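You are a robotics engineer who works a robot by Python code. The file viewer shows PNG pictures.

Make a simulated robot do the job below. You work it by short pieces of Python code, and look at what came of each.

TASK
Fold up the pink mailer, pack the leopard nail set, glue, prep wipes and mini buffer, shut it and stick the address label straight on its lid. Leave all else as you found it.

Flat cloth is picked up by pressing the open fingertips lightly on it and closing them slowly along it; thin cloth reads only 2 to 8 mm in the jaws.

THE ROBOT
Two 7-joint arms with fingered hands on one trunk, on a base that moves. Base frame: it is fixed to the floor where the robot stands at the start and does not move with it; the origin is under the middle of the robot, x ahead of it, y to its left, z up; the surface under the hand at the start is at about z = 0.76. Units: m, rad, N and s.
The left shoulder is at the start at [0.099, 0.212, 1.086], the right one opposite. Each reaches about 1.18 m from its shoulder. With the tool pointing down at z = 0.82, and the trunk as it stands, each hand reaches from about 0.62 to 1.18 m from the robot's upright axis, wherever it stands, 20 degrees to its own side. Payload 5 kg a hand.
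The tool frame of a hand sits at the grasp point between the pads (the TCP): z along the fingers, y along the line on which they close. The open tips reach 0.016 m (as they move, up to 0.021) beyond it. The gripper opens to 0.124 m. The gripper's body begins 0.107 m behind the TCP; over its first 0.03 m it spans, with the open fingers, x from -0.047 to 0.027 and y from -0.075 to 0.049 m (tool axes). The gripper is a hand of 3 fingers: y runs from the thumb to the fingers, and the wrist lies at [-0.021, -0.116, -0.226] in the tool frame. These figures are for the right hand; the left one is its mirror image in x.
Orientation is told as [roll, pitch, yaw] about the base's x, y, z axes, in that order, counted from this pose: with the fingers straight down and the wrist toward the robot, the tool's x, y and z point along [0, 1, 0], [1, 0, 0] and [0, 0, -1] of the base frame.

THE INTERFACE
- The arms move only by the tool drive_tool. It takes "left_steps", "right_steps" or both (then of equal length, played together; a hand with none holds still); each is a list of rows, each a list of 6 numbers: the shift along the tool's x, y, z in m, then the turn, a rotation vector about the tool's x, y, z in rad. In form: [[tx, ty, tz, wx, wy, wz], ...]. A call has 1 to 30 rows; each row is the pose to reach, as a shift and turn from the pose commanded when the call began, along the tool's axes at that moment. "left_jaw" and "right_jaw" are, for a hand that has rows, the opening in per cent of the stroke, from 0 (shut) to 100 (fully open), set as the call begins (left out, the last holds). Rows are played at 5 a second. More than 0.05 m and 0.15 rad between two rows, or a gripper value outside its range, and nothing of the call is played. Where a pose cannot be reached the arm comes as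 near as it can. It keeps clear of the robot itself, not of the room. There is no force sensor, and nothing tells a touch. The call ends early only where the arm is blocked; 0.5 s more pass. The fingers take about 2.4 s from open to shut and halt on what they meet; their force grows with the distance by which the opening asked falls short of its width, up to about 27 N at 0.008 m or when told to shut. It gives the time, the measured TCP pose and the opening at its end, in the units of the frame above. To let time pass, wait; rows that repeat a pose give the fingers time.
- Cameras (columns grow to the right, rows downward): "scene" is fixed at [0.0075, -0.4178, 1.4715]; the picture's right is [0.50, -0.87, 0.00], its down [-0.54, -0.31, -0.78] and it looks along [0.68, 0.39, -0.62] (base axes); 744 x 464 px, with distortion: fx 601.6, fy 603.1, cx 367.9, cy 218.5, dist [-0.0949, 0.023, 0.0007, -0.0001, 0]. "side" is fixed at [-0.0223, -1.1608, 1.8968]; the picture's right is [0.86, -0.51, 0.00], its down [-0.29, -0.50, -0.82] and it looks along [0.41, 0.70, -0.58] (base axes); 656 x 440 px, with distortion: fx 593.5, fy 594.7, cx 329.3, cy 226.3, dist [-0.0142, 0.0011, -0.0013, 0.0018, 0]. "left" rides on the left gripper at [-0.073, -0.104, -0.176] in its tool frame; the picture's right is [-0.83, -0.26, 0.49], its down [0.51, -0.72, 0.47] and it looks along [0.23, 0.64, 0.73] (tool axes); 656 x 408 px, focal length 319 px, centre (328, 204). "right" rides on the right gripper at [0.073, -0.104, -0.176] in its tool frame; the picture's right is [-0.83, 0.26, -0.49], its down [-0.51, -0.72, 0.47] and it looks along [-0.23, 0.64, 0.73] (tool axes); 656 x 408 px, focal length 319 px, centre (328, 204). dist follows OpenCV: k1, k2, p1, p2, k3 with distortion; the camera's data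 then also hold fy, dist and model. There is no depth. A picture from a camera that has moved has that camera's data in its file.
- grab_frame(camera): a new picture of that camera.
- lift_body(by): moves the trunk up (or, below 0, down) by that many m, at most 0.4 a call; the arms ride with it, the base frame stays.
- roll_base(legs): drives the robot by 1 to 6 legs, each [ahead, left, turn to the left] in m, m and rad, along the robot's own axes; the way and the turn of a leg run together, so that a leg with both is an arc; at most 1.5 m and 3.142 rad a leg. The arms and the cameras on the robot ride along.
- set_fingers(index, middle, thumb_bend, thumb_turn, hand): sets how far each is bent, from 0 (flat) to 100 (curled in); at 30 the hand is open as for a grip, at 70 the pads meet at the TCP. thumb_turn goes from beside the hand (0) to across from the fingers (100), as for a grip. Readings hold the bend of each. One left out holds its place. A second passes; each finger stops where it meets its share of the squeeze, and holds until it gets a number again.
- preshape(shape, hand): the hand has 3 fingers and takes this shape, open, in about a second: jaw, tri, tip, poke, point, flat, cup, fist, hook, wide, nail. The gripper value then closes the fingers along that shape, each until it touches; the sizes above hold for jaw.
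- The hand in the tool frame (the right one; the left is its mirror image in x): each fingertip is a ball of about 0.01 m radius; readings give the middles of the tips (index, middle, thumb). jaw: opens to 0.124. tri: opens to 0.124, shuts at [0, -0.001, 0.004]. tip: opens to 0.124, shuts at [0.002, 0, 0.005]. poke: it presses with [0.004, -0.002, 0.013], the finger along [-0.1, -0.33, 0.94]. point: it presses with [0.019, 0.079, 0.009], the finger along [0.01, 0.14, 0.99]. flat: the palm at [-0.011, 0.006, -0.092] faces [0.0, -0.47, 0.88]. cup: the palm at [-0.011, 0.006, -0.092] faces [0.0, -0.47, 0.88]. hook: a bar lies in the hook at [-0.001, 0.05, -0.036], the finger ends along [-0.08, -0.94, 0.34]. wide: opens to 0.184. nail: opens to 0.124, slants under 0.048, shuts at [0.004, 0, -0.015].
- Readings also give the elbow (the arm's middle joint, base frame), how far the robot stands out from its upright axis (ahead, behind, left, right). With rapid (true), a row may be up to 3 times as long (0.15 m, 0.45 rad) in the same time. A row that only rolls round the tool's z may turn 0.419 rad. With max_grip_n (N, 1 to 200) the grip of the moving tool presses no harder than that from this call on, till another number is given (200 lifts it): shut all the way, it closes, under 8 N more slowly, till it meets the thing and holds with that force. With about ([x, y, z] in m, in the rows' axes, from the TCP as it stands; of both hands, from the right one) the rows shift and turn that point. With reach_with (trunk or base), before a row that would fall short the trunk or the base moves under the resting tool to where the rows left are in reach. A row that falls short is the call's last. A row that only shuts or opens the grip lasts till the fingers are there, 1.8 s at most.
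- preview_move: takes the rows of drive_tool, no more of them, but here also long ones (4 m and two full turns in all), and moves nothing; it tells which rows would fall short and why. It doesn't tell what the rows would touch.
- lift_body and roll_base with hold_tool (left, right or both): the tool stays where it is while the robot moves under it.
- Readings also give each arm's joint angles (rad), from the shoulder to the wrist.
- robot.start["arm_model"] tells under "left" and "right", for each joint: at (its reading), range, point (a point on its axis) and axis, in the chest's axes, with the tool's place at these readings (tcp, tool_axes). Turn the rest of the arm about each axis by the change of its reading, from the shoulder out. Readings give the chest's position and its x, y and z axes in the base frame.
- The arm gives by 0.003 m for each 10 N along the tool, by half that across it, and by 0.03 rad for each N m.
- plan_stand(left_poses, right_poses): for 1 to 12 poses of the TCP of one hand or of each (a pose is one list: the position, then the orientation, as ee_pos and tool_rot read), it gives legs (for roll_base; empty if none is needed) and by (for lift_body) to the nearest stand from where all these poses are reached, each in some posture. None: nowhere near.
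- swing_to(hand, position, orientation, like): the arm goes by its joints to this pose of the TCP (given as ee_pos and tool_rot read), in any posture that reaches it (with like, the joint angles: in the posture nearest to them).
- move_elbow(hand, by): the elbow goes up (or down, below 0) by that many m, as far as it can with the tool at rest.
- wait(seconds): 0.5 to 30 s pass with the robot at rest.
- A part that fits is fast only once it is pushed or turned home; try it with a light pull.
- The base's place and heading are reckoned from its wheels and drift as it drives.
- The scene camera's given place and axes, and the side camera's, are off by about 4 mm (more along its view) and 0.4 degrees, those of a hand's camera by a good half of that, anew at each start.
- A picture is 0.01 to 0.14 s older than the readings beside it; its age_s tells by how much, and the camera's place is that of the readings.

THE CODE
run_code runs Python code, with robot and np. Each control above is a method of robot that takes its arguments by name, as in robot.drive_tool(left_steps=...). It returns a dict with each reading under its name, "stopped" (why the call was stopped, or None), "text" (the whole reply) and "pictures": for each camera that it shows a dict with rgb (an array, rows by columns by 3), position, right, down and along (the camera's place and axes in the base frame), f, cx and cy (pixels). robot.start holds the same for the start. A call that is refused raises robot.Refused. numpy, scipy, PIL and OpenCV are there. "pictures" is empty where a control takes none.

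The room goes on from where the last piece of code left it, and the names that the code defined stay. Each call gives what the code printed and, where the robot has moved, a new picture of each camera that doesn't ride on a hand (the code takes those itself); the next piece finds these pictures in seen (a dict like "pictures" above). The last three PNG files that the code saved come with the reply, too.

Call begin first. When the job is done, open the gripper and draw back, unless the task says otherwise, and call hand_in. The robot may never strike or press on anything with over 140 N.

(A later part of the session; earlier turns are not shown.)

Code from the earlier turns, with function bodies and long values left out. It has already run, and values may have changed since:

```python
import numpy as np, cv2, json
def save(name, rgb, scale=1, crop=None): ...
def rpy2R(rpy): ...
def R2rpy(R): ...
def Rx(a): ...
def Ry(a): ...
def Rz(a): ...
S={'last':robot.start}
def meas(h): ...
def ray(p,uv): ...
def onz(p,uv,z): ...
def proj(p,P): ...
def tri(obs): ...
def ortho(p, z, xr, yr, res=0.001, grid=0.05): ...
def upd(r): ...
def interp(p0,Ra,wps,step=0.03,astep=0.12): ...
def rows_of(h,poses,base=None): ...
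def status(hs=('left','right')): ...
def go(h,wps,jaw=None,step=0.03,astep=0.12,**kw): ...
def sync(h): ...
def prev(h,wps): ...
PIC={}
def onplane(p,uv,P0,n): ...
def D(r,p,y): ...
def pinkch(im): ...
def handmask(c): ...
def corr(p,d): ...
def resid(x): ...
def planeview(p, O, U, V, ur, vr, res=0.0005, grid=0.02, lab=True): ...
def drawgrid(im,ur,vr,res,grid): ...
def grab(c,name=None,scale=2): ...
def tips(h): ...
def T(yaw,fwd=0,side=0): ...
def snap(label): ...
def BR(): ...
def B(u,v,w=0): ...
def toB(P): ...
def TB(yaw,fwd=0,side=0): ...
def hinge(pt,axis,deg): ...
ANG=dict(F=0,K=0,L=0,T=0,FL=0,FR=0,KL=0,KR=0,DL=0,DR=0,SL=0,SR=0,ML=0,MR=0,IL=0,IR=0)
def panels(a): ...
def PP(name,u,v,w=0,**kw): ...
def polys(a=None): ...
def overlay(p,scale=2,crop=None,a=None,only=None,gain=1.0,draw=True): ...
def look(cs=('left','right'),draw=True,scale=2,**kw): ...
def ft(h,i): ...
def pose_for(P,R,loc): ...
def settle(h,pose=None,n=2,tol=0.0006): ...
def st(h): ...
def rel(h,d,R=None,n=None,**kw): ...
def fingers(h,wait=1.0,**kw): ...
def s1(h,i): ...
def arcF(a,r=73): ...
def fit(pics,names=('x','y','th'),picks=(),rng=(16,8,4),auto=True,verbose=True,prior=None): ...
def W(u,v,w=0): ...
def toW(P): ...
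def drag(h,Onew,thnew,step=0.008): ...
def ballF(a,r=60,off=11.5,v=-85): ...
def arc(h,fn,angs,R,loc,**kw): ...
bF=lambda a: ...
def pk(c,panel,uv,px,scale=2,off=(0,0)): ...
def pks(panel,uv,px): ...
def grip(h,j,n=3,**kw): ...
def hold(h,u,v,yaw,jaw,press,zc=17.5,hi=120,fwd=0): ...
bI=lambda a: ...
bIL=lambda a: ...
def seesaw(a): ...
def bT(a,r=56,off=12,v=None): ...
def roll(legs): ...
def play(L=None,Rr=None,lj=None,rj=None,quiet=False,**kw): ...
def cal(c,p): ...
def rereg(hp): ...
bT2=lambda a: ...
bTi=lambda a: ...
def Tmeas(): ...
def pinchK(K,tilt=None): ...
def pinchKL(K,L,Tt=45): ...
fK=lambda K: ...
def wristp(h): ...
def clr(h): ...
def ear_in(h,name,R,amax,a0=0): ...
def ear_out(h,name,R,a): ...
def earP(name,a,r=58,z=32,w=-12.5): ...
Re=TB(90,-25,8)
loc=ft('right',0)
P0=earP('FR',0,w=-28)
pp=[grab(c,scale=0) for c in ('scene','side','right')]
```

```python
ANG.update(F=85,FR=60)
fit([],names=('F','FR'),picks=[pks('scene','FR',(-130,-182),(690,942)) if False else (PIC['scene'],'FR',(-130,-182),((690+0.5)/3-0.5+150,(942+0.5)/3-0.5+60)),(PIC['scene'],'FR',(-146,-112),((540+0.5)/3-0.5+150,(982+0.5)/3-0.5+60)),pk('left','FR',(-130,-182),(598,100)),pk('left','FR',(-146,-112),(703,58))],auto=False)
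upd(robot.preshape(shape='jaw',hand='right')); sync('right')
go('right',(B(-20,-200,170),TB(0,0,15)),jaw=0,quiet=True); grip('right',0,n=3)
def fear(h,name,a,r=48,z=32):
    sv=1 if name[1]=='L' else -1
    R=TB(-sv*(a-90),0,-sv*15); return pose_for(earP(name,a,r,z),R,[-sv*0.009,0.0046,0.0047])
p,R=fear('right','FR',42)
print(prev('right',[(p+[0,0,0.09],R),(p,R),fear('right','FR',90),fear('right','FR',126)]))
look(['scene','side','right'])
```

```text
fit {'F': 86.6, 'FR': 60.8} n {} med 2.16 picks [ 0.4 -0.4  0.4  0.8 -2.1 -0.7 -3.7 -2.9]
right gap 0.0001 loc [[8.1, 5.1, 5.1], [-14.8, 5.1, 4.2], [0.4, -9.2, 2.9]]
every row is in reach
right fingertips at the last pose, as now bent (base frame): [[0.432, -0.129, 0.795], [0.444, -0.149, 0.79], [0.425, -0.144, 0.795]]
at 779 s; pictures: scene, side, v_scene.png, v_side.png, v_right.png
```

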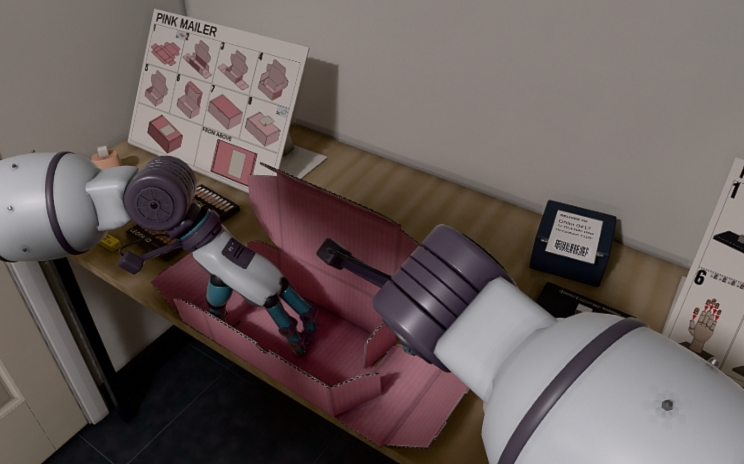

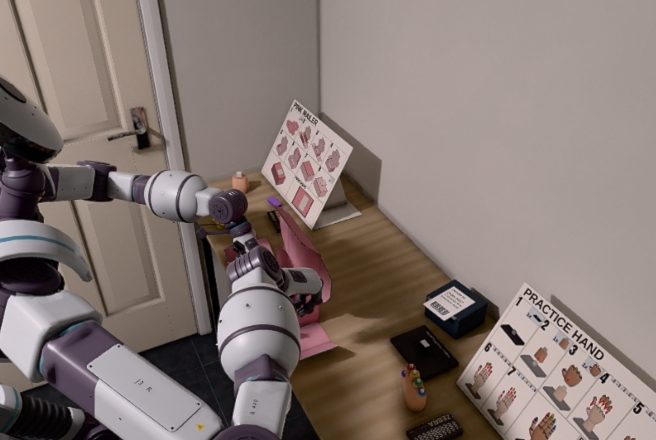

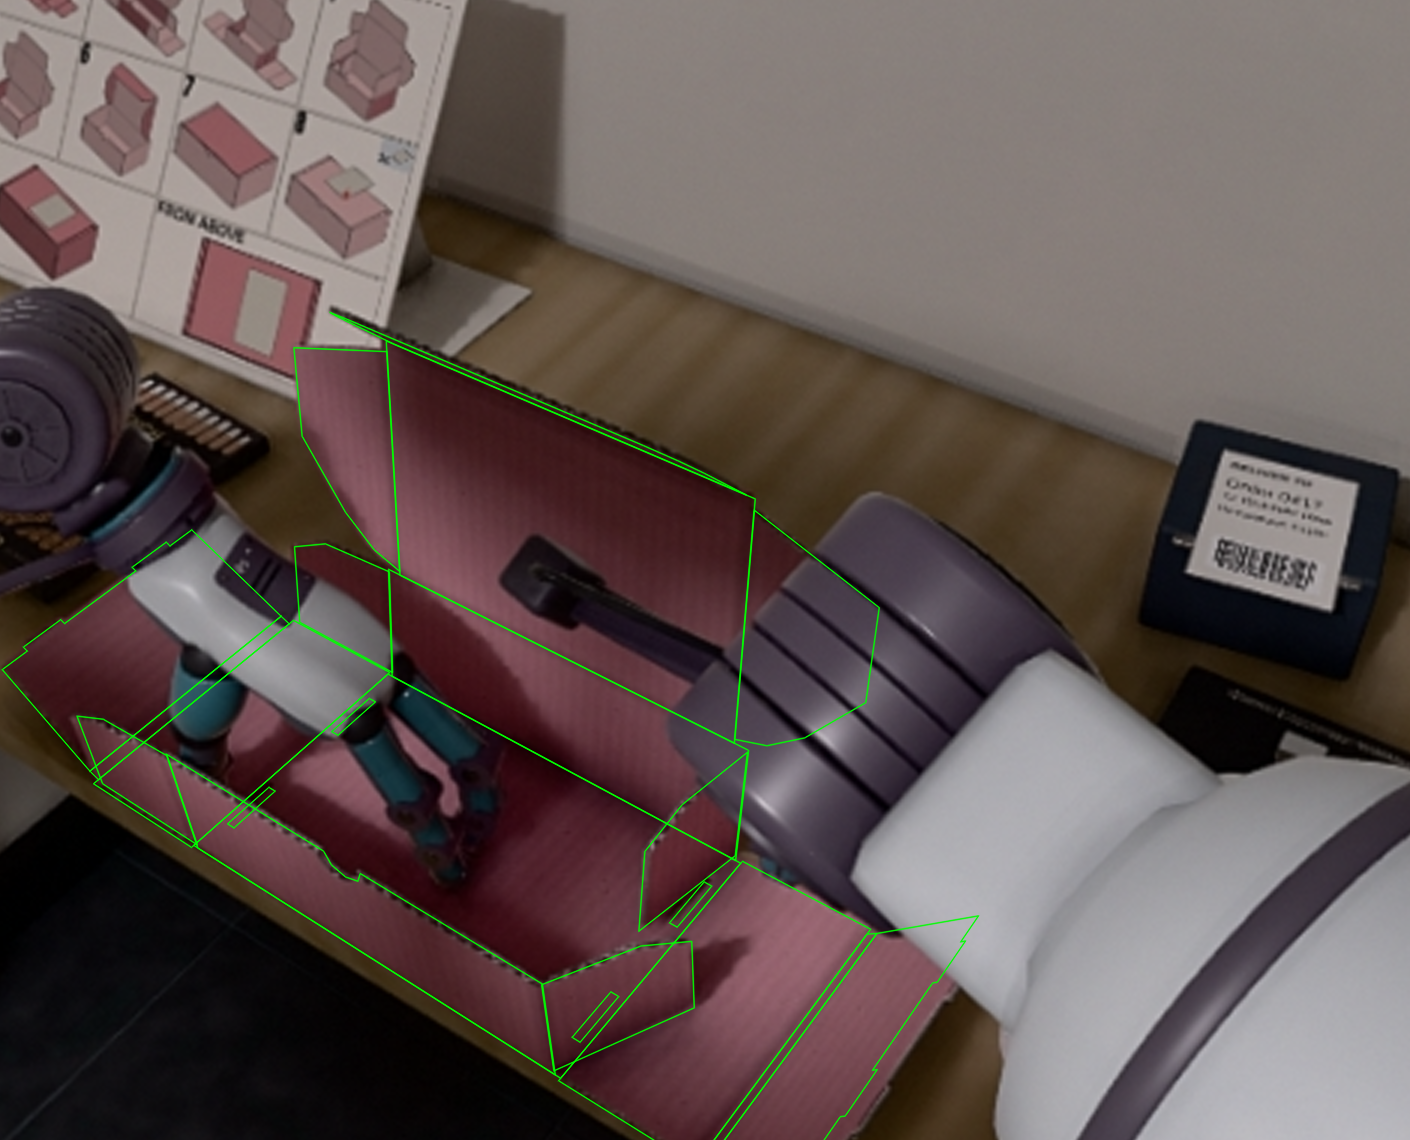

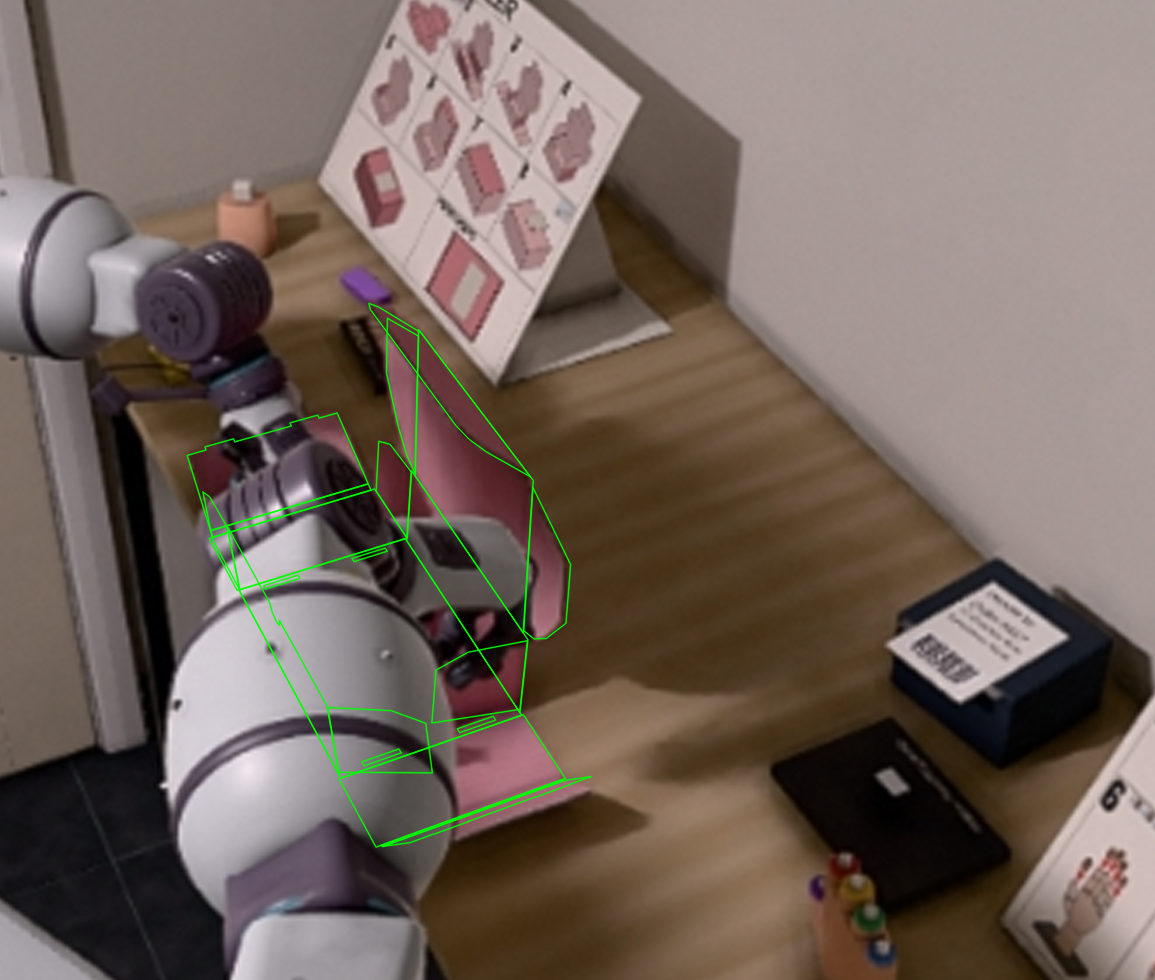

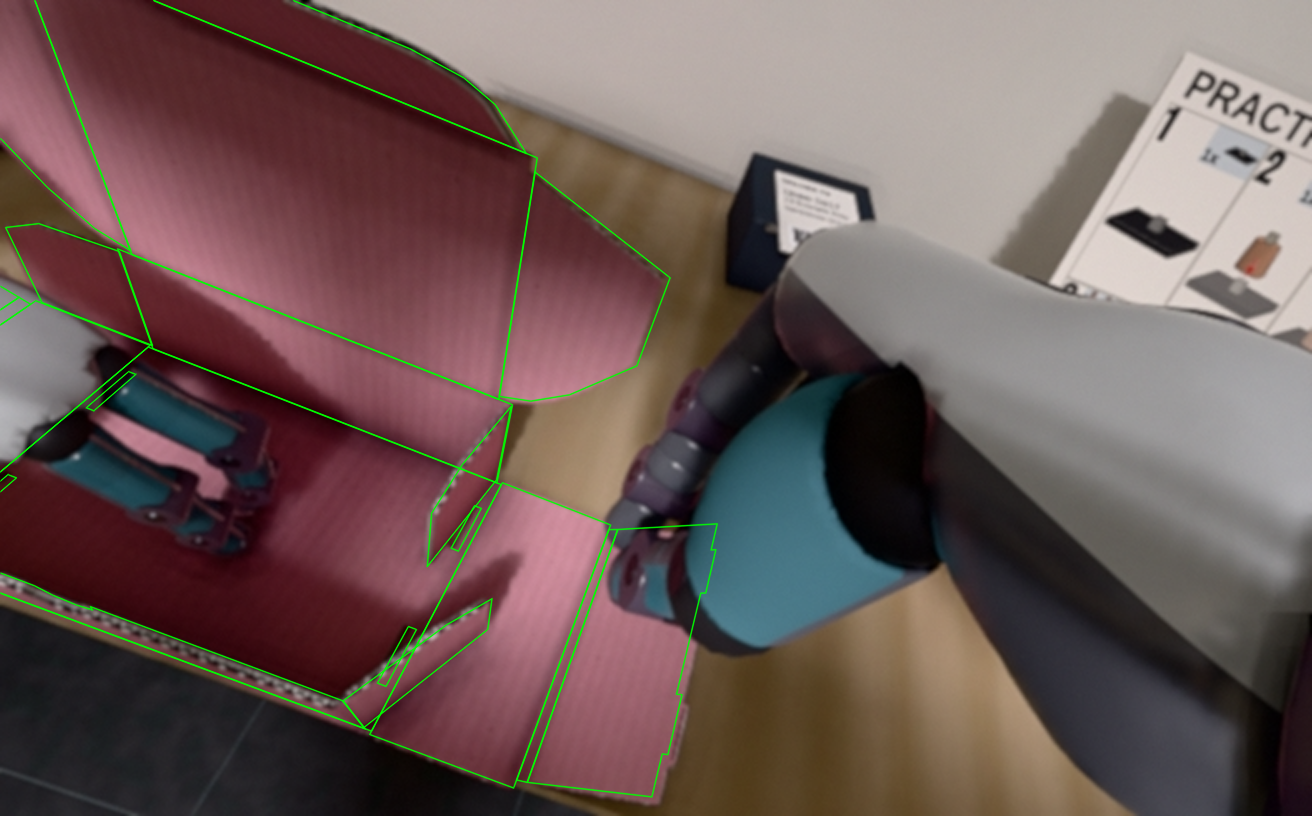

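```python
ANG.update(MR=33,IR=6)
def fear(h,name,a,r=43,z=32):
    sv=1 if name[1]=='L' else -1
    R=TB(-sv*(a-90),20,-sv*15); return pose_for(earP(name,a,r,z),R,[-sv*0.009,0.0046,0.0047])
p,R=fear('right','FR',46)
t=prev('right',[(p+[0,0,0.09],R),(p,R),fear('right','FR',90),fear('right','FR',126)]); print(t)
if 'every row' in t:
    ok=go('right',[(p+[0,0,0.09],R),(p,R)],quiet=True); st('right'); clr('right')
    ok=ok and go('right',[fear('right','FR',a) for a in range(54,127,6)],step=0.012,quiet=True); st('right'); st('left'); clr('right')
    ANG['FR']=126
    look(['scene','left','right'])
```

```text
every row is in reach
right fingertips at the last pose, as now bent (base frame): [[0.428, -0.132, 0.795], [0.442, -0.15, 0.79], [0.421, -0.146, 0.79]]
right tcpB [ -65.6 -151.1   32.4] err [-1.4  3.4 -1.4] ang [-0.2 -0.1  0.3] tipsB [[-54.4, -145.1, 33.2], [-73.5, -163.5, 26.0], [-69.4, -147.4, 28.5]] loc [[11.5, 4.0, 3.7], [-15.8, 0.5, 3.0], [-0.5, -6.3, 1.8]]
right forearm axis to card 210 ('F', 0.97) elbowB [ -90. -434.  412.] wristB [-252.  -82.  192.]
right tcpB [ -31.4 -107.    35.3] err [0.7 0.9 0.4] ang [-0.1 -0.3  0.2] tipsB [[-35.3, -94.9, 36.1], [-20.5, -117.0, 29.0], [-34.7, -108.9, 32.0]] loc [[11.5, 4.0, 3.7], [-15.8, 0.5, 3.0], [0.0, -4.7, 1.8]]
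left tcpB [-34.5  60.5  15.9] err [ 0.3 -0.5  7.4] ang [-0.8 -0.7 -0.3] tipsB [[-19.7, -5.7, 12.2], [2.1, 2.5, 13.8], [-57.1, 121.5, 11.3]] loc [[-8.5, 67.2, 4.8], [14.8, 66.9, 3.4], [-0.7, -65.2, 3.5]]
right forearm axis to card 162 ('IR', 1.0) elbowB [-227. -641.  430.] wristB [-132. -278.  195.]
at 786 s; pictures: scene, side, v_scene.png, v_left.png, v_right.png
```

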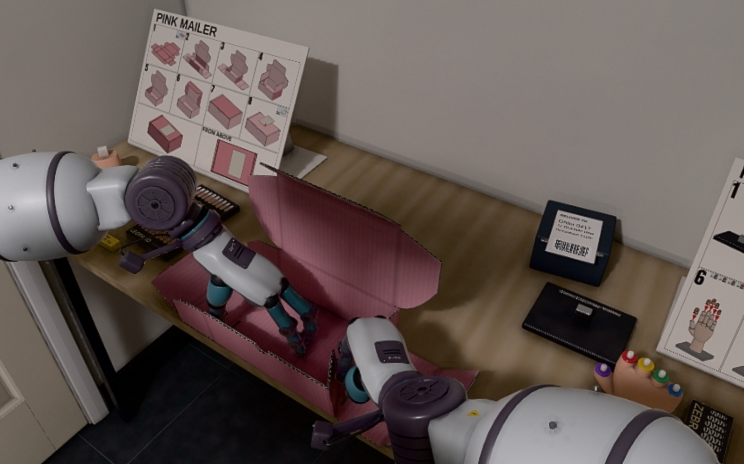

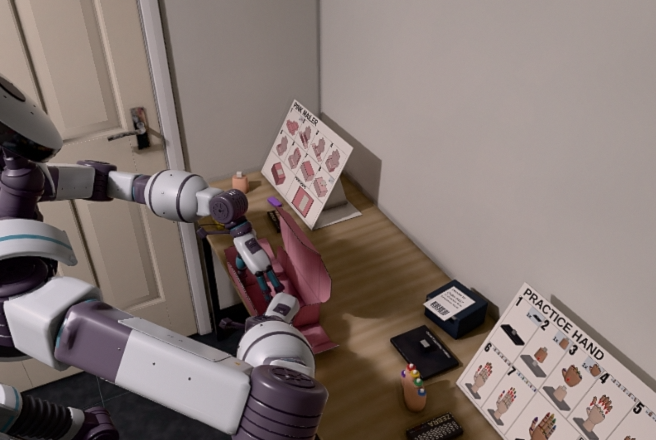

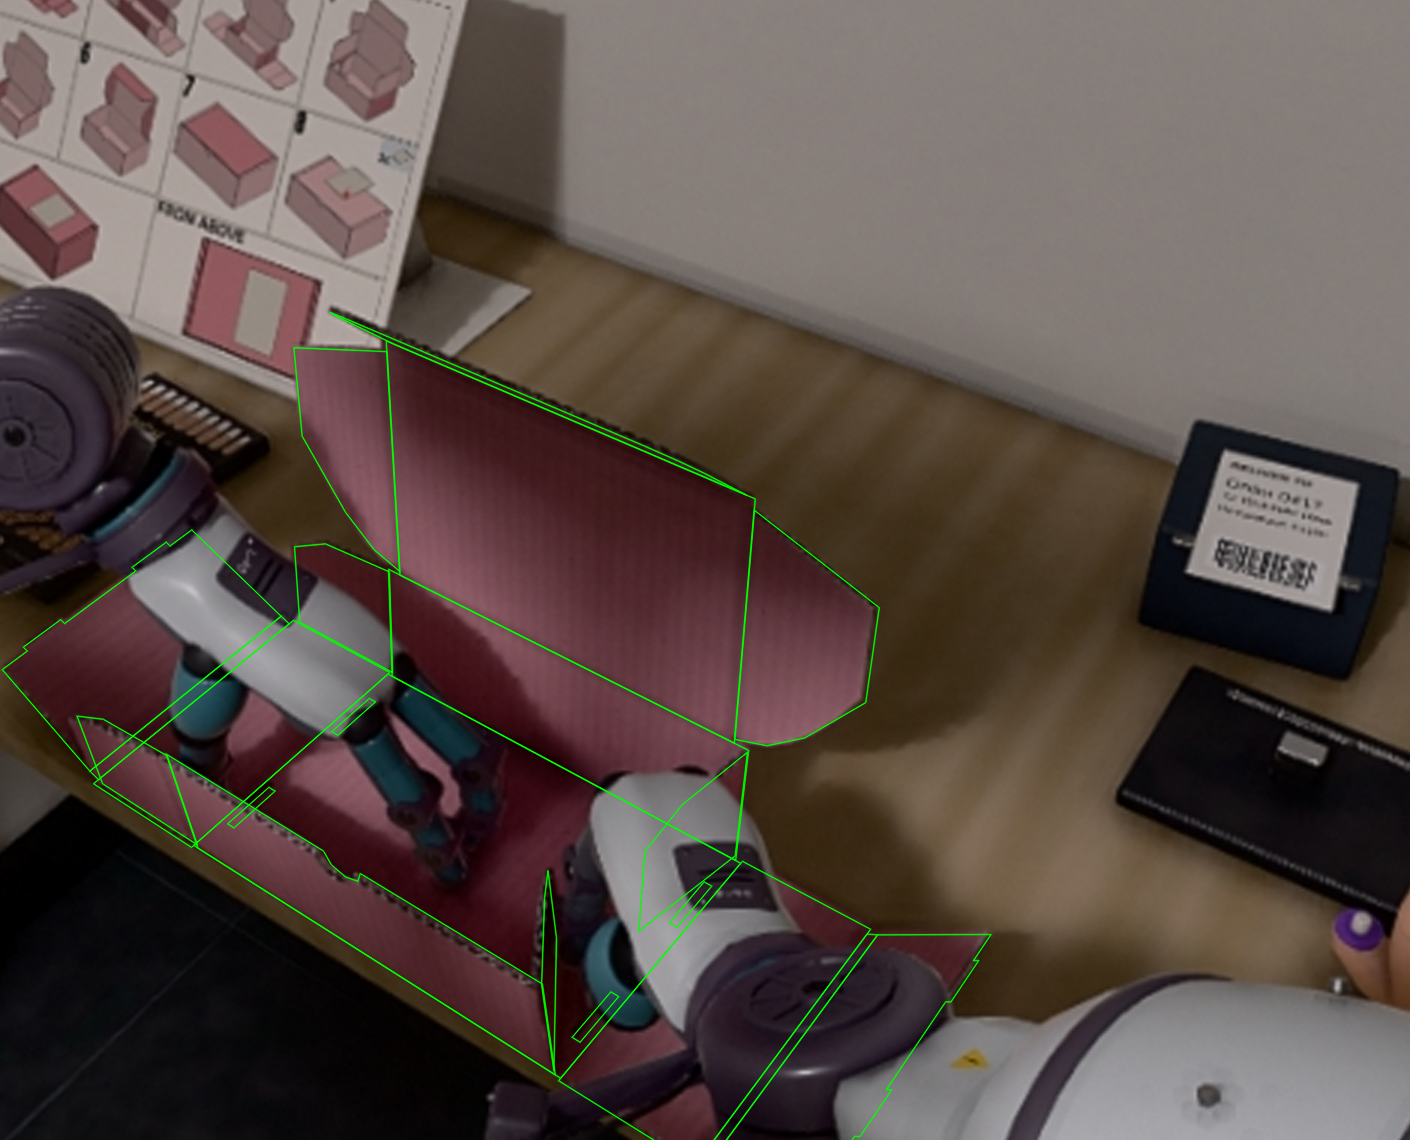

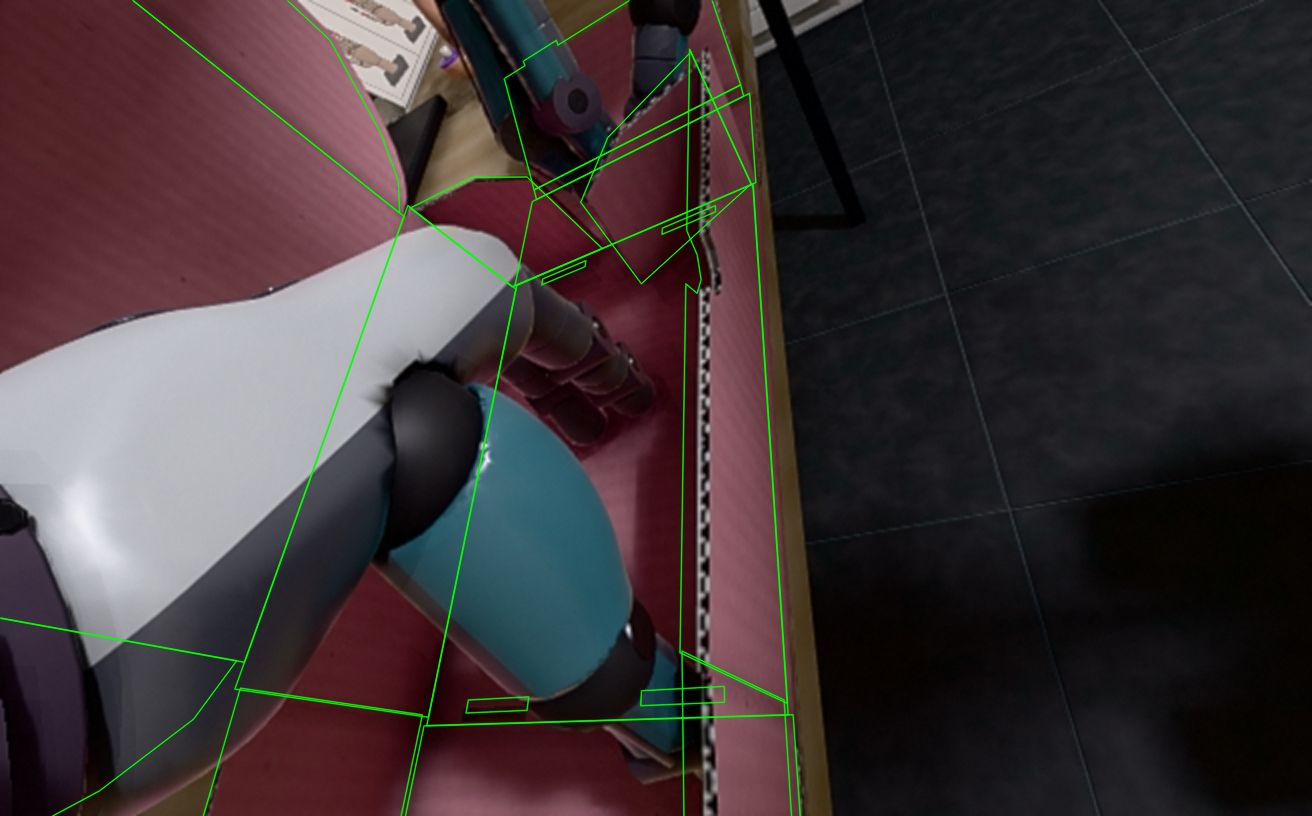

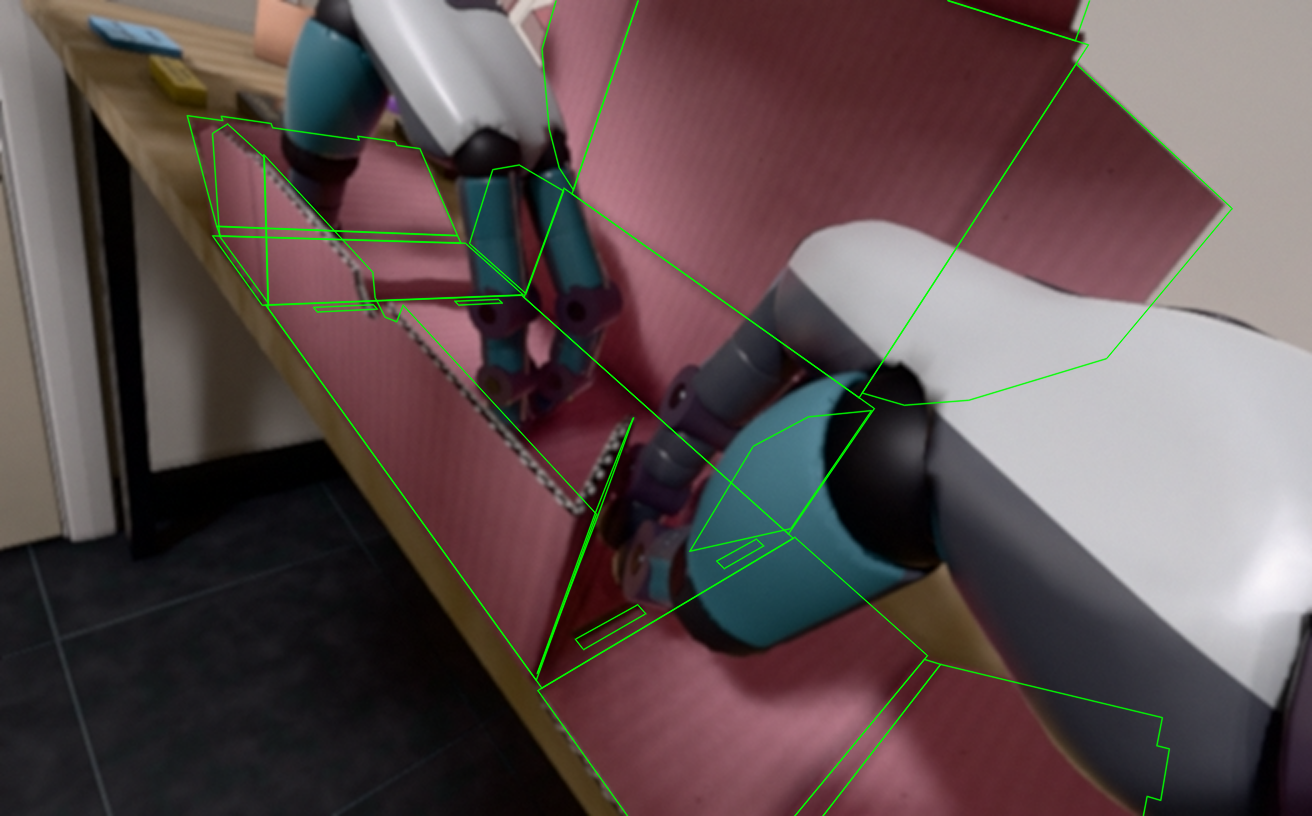

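```python
upd(robot.wait(seconds=3))
ok=go('right',[fear('right','FR',a) for a in range(118,69,-8)],step=0.012,quiet=True)
rel('right',(0,-15,100))
ANG['FR']=92
look(['scene','left','right'])
```

```text
at 793 s; pictures: scene, side, v_scene.png, v_left.png, v_right.png
```

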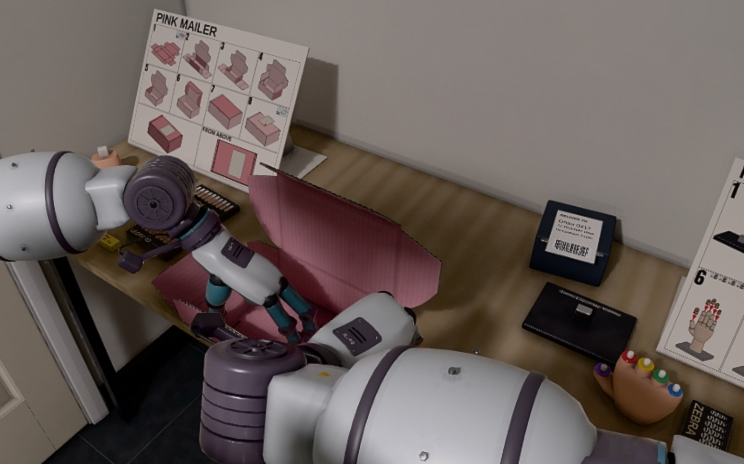

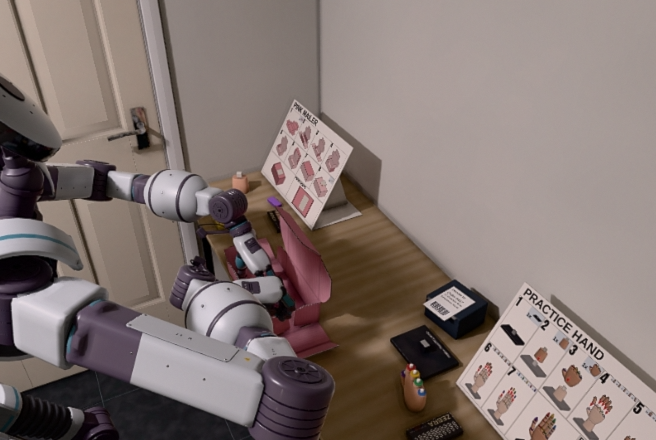

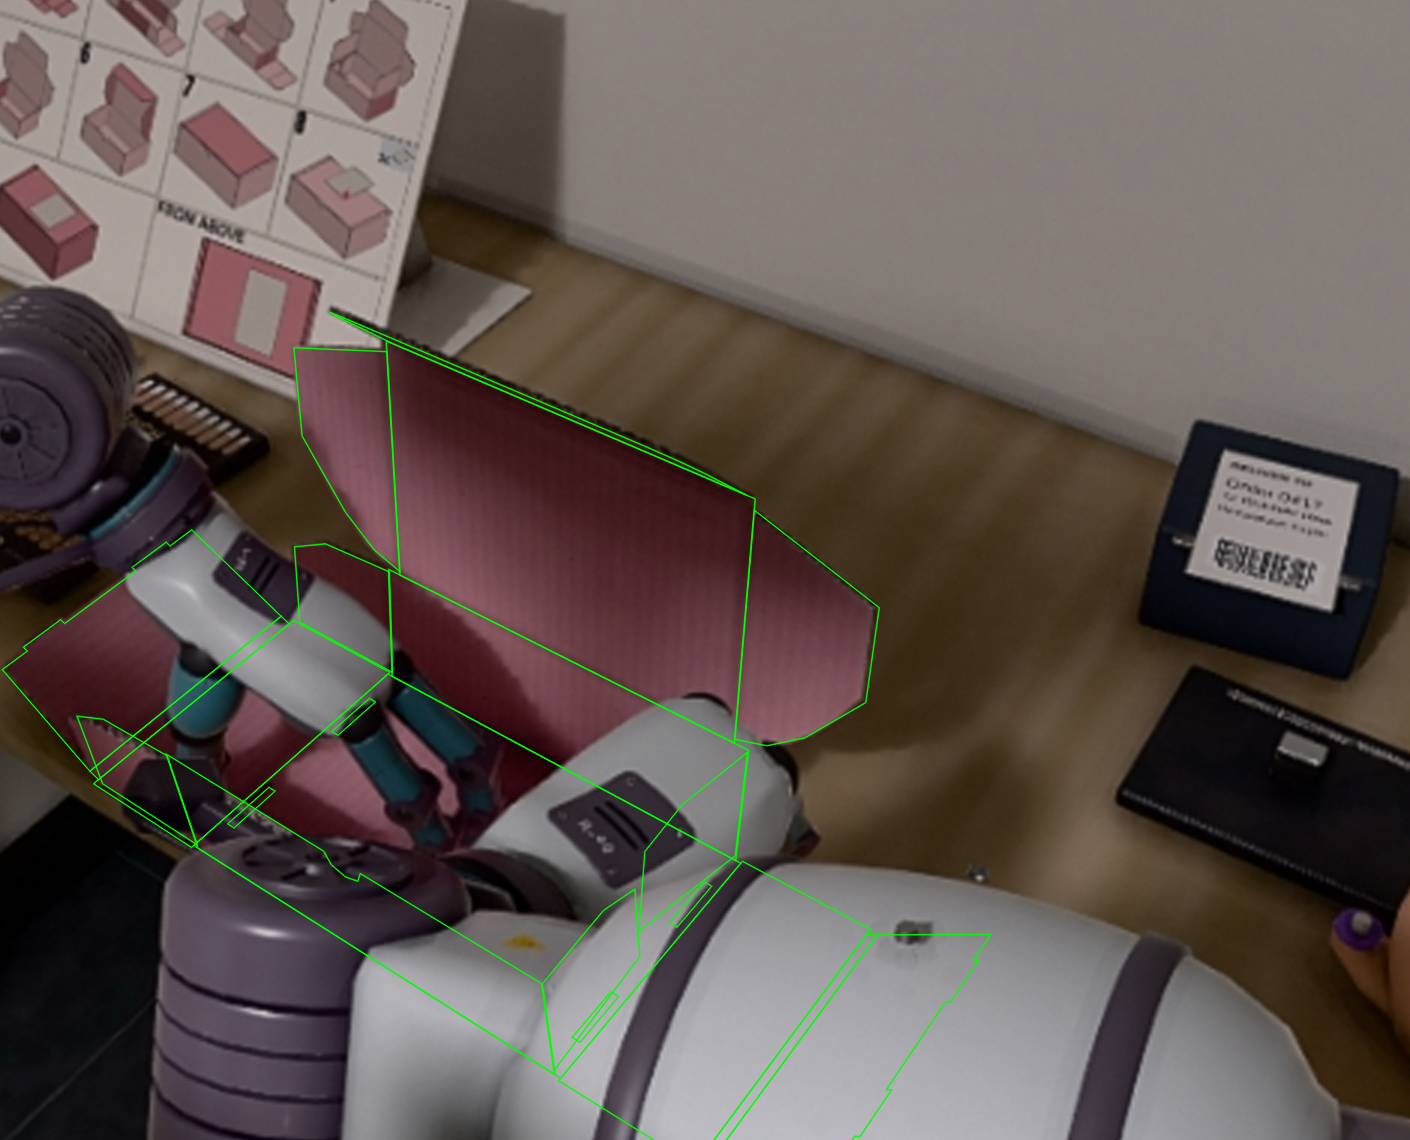

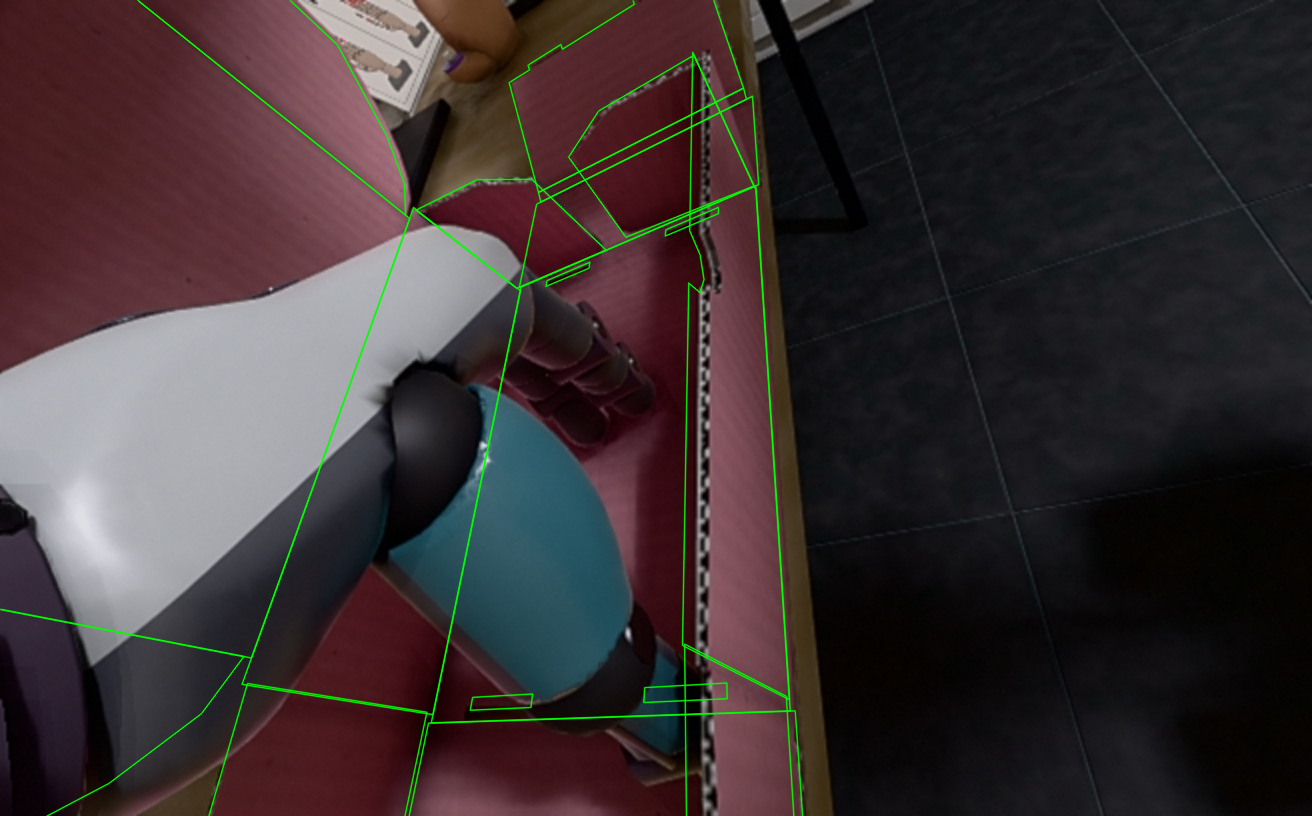

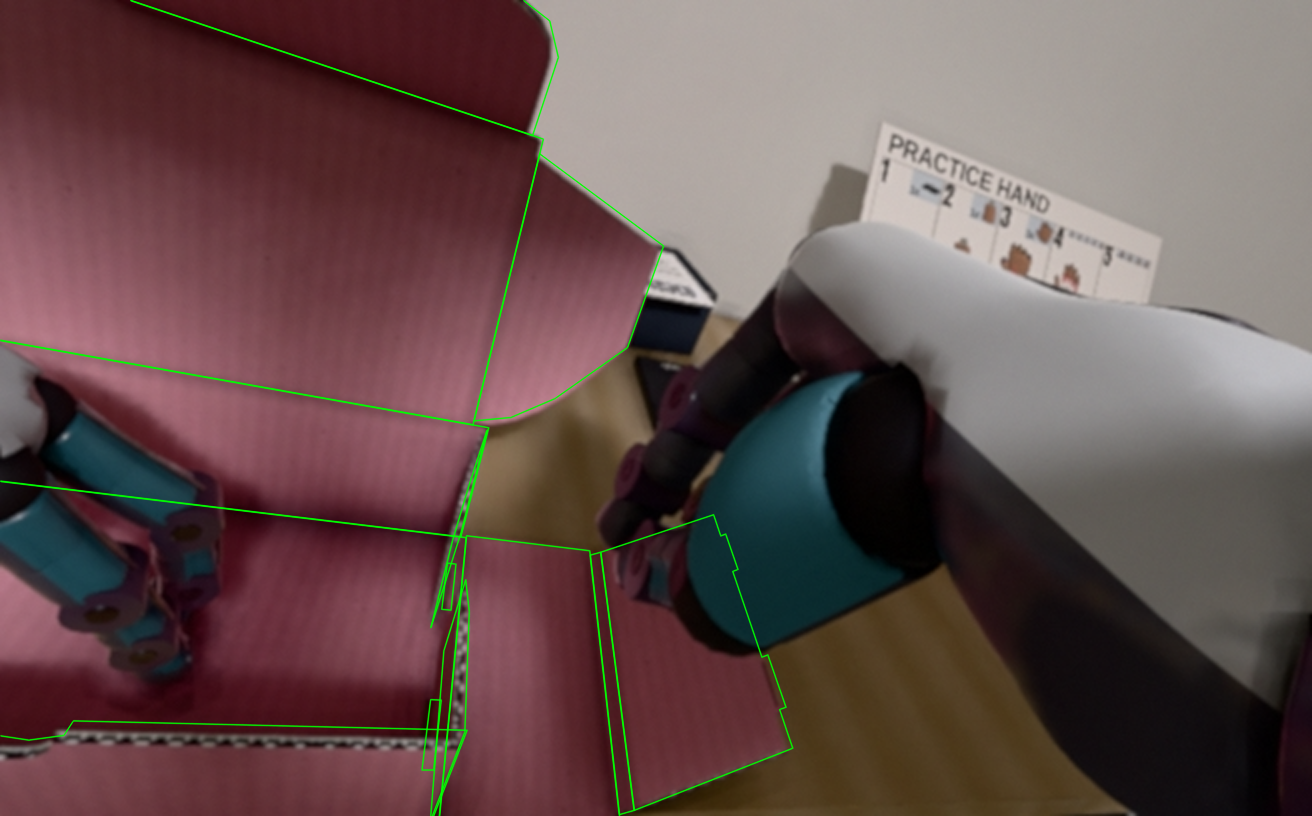

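```python
ANG.update(F=83,FR=92,KR=98)
rel('left',(0,0,35),step=0.01)
ok=hold('left',-18,92,-82,92,10,hi=50); print(ok,S['last']['left_elbow'])
Rs=TB(0,0,45); locI=np.array([0.010,0.0046,0.0045])
def inP(sd,Sa,th,r,w=-12.5,u=-8):
    sv=1 if sd=='L' else -1
    M=min(90,th*0.5+14); 
    return PP('I'+sd,u,sv*(195+r),w,**{'S'+sd:Sa,'M'+sd:M,'I'+sd:th-M})
for Sa,th in [(0,39),(0,50),(10,62),(30,66),(60,66),(90,66),(90,100)]: print(Sa,th,toB(inP('R',Sa,th,55)).round(0))
P0=B(-8,-275,33)
wps=[pose_for(B(-20,-270,130),Rs,locI),pose_for(P0,Rs,locI)]
t=prev('right',wps+[pose_for(inP('R',Sa,th,55),Rs,locI) for Sa,th in [(0,50),(45,66),(90,100)]]); print(t)
if 'every row' in t:
    go('right',wps,quiet=True); st('right'); clr('right')
pp=[grab(c,scale=0) for c in ('scene','side','right','left')]
fit(pp,names=('x','y','th'),rng=(8,4))
look(['scene','left','right'])
```

```text
left tcpB [-18.1  89.9  15.7] err [-0.1 -2.1  8.2] ang [-1.2 -0.8  0.1] tipsB [[-17.0, 22.1, 12.3], [5.7, 27.0, 13.5], [-26.8, 158.2, 10.8]] loc [[-8.5, 67.2, 4.8], [14.6, 65.6, 3.8], [1.0, -68.9, 3.4]]
True [0.1507, 0.48, 0.9995]
0 39 [  -8. -245.   28.]
0 50 [  -8. -238.   38.]
10 62 [  -8. -220.   66.]
30 66 [  -8. -187.   99.]
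60 66 [  -8. -128.  121.]
90 66 [ -8. -66. 111.]
90 100 [ -8. -53.  79.]
every row is in reach
right fingertips at the last pose, as now bent (base frame): [[0.456, -0.09, 0.841], [0.451, -0.109, 0.822], [0.446, -0.098, 0.834]]
right tcpB [ -13.  -283.4   28.1] err [-0.4  1.9 -1. ] ang [-0.1  0.1  0.2] tipsB [[-9.0, -272.6, 33.6], [-12.5, -292.5, 14.8], [-17.7, -282.1, 26.8]] loc [[11.5, 4.0, 3.7], [-15.8, 0.5, 3.0], [0.0, -4.7, 1.8]]
right forearm axis to card 250 ('IR', 1.0) elbowB [-387. -730.  404.] wristB [-128. -458.  174.]
fit {'x': 467.9, 'y': -38.7, 'th': -4.2} n {'base': 91, 'F': 109, 'K': 29, 'L': 54, 'T': 73, 'FL': 40, 'KL': 13, 'DL': 34, 'SL': 21, 'IL': 33, 'FR': 10, 'KR': 24, 'DR': 68, 'SR': 40, 'IR': 70} med 0.76 picks []
at 802 s; pictures: scene, side, v_scene.png, v_left.png, v_right.png
```

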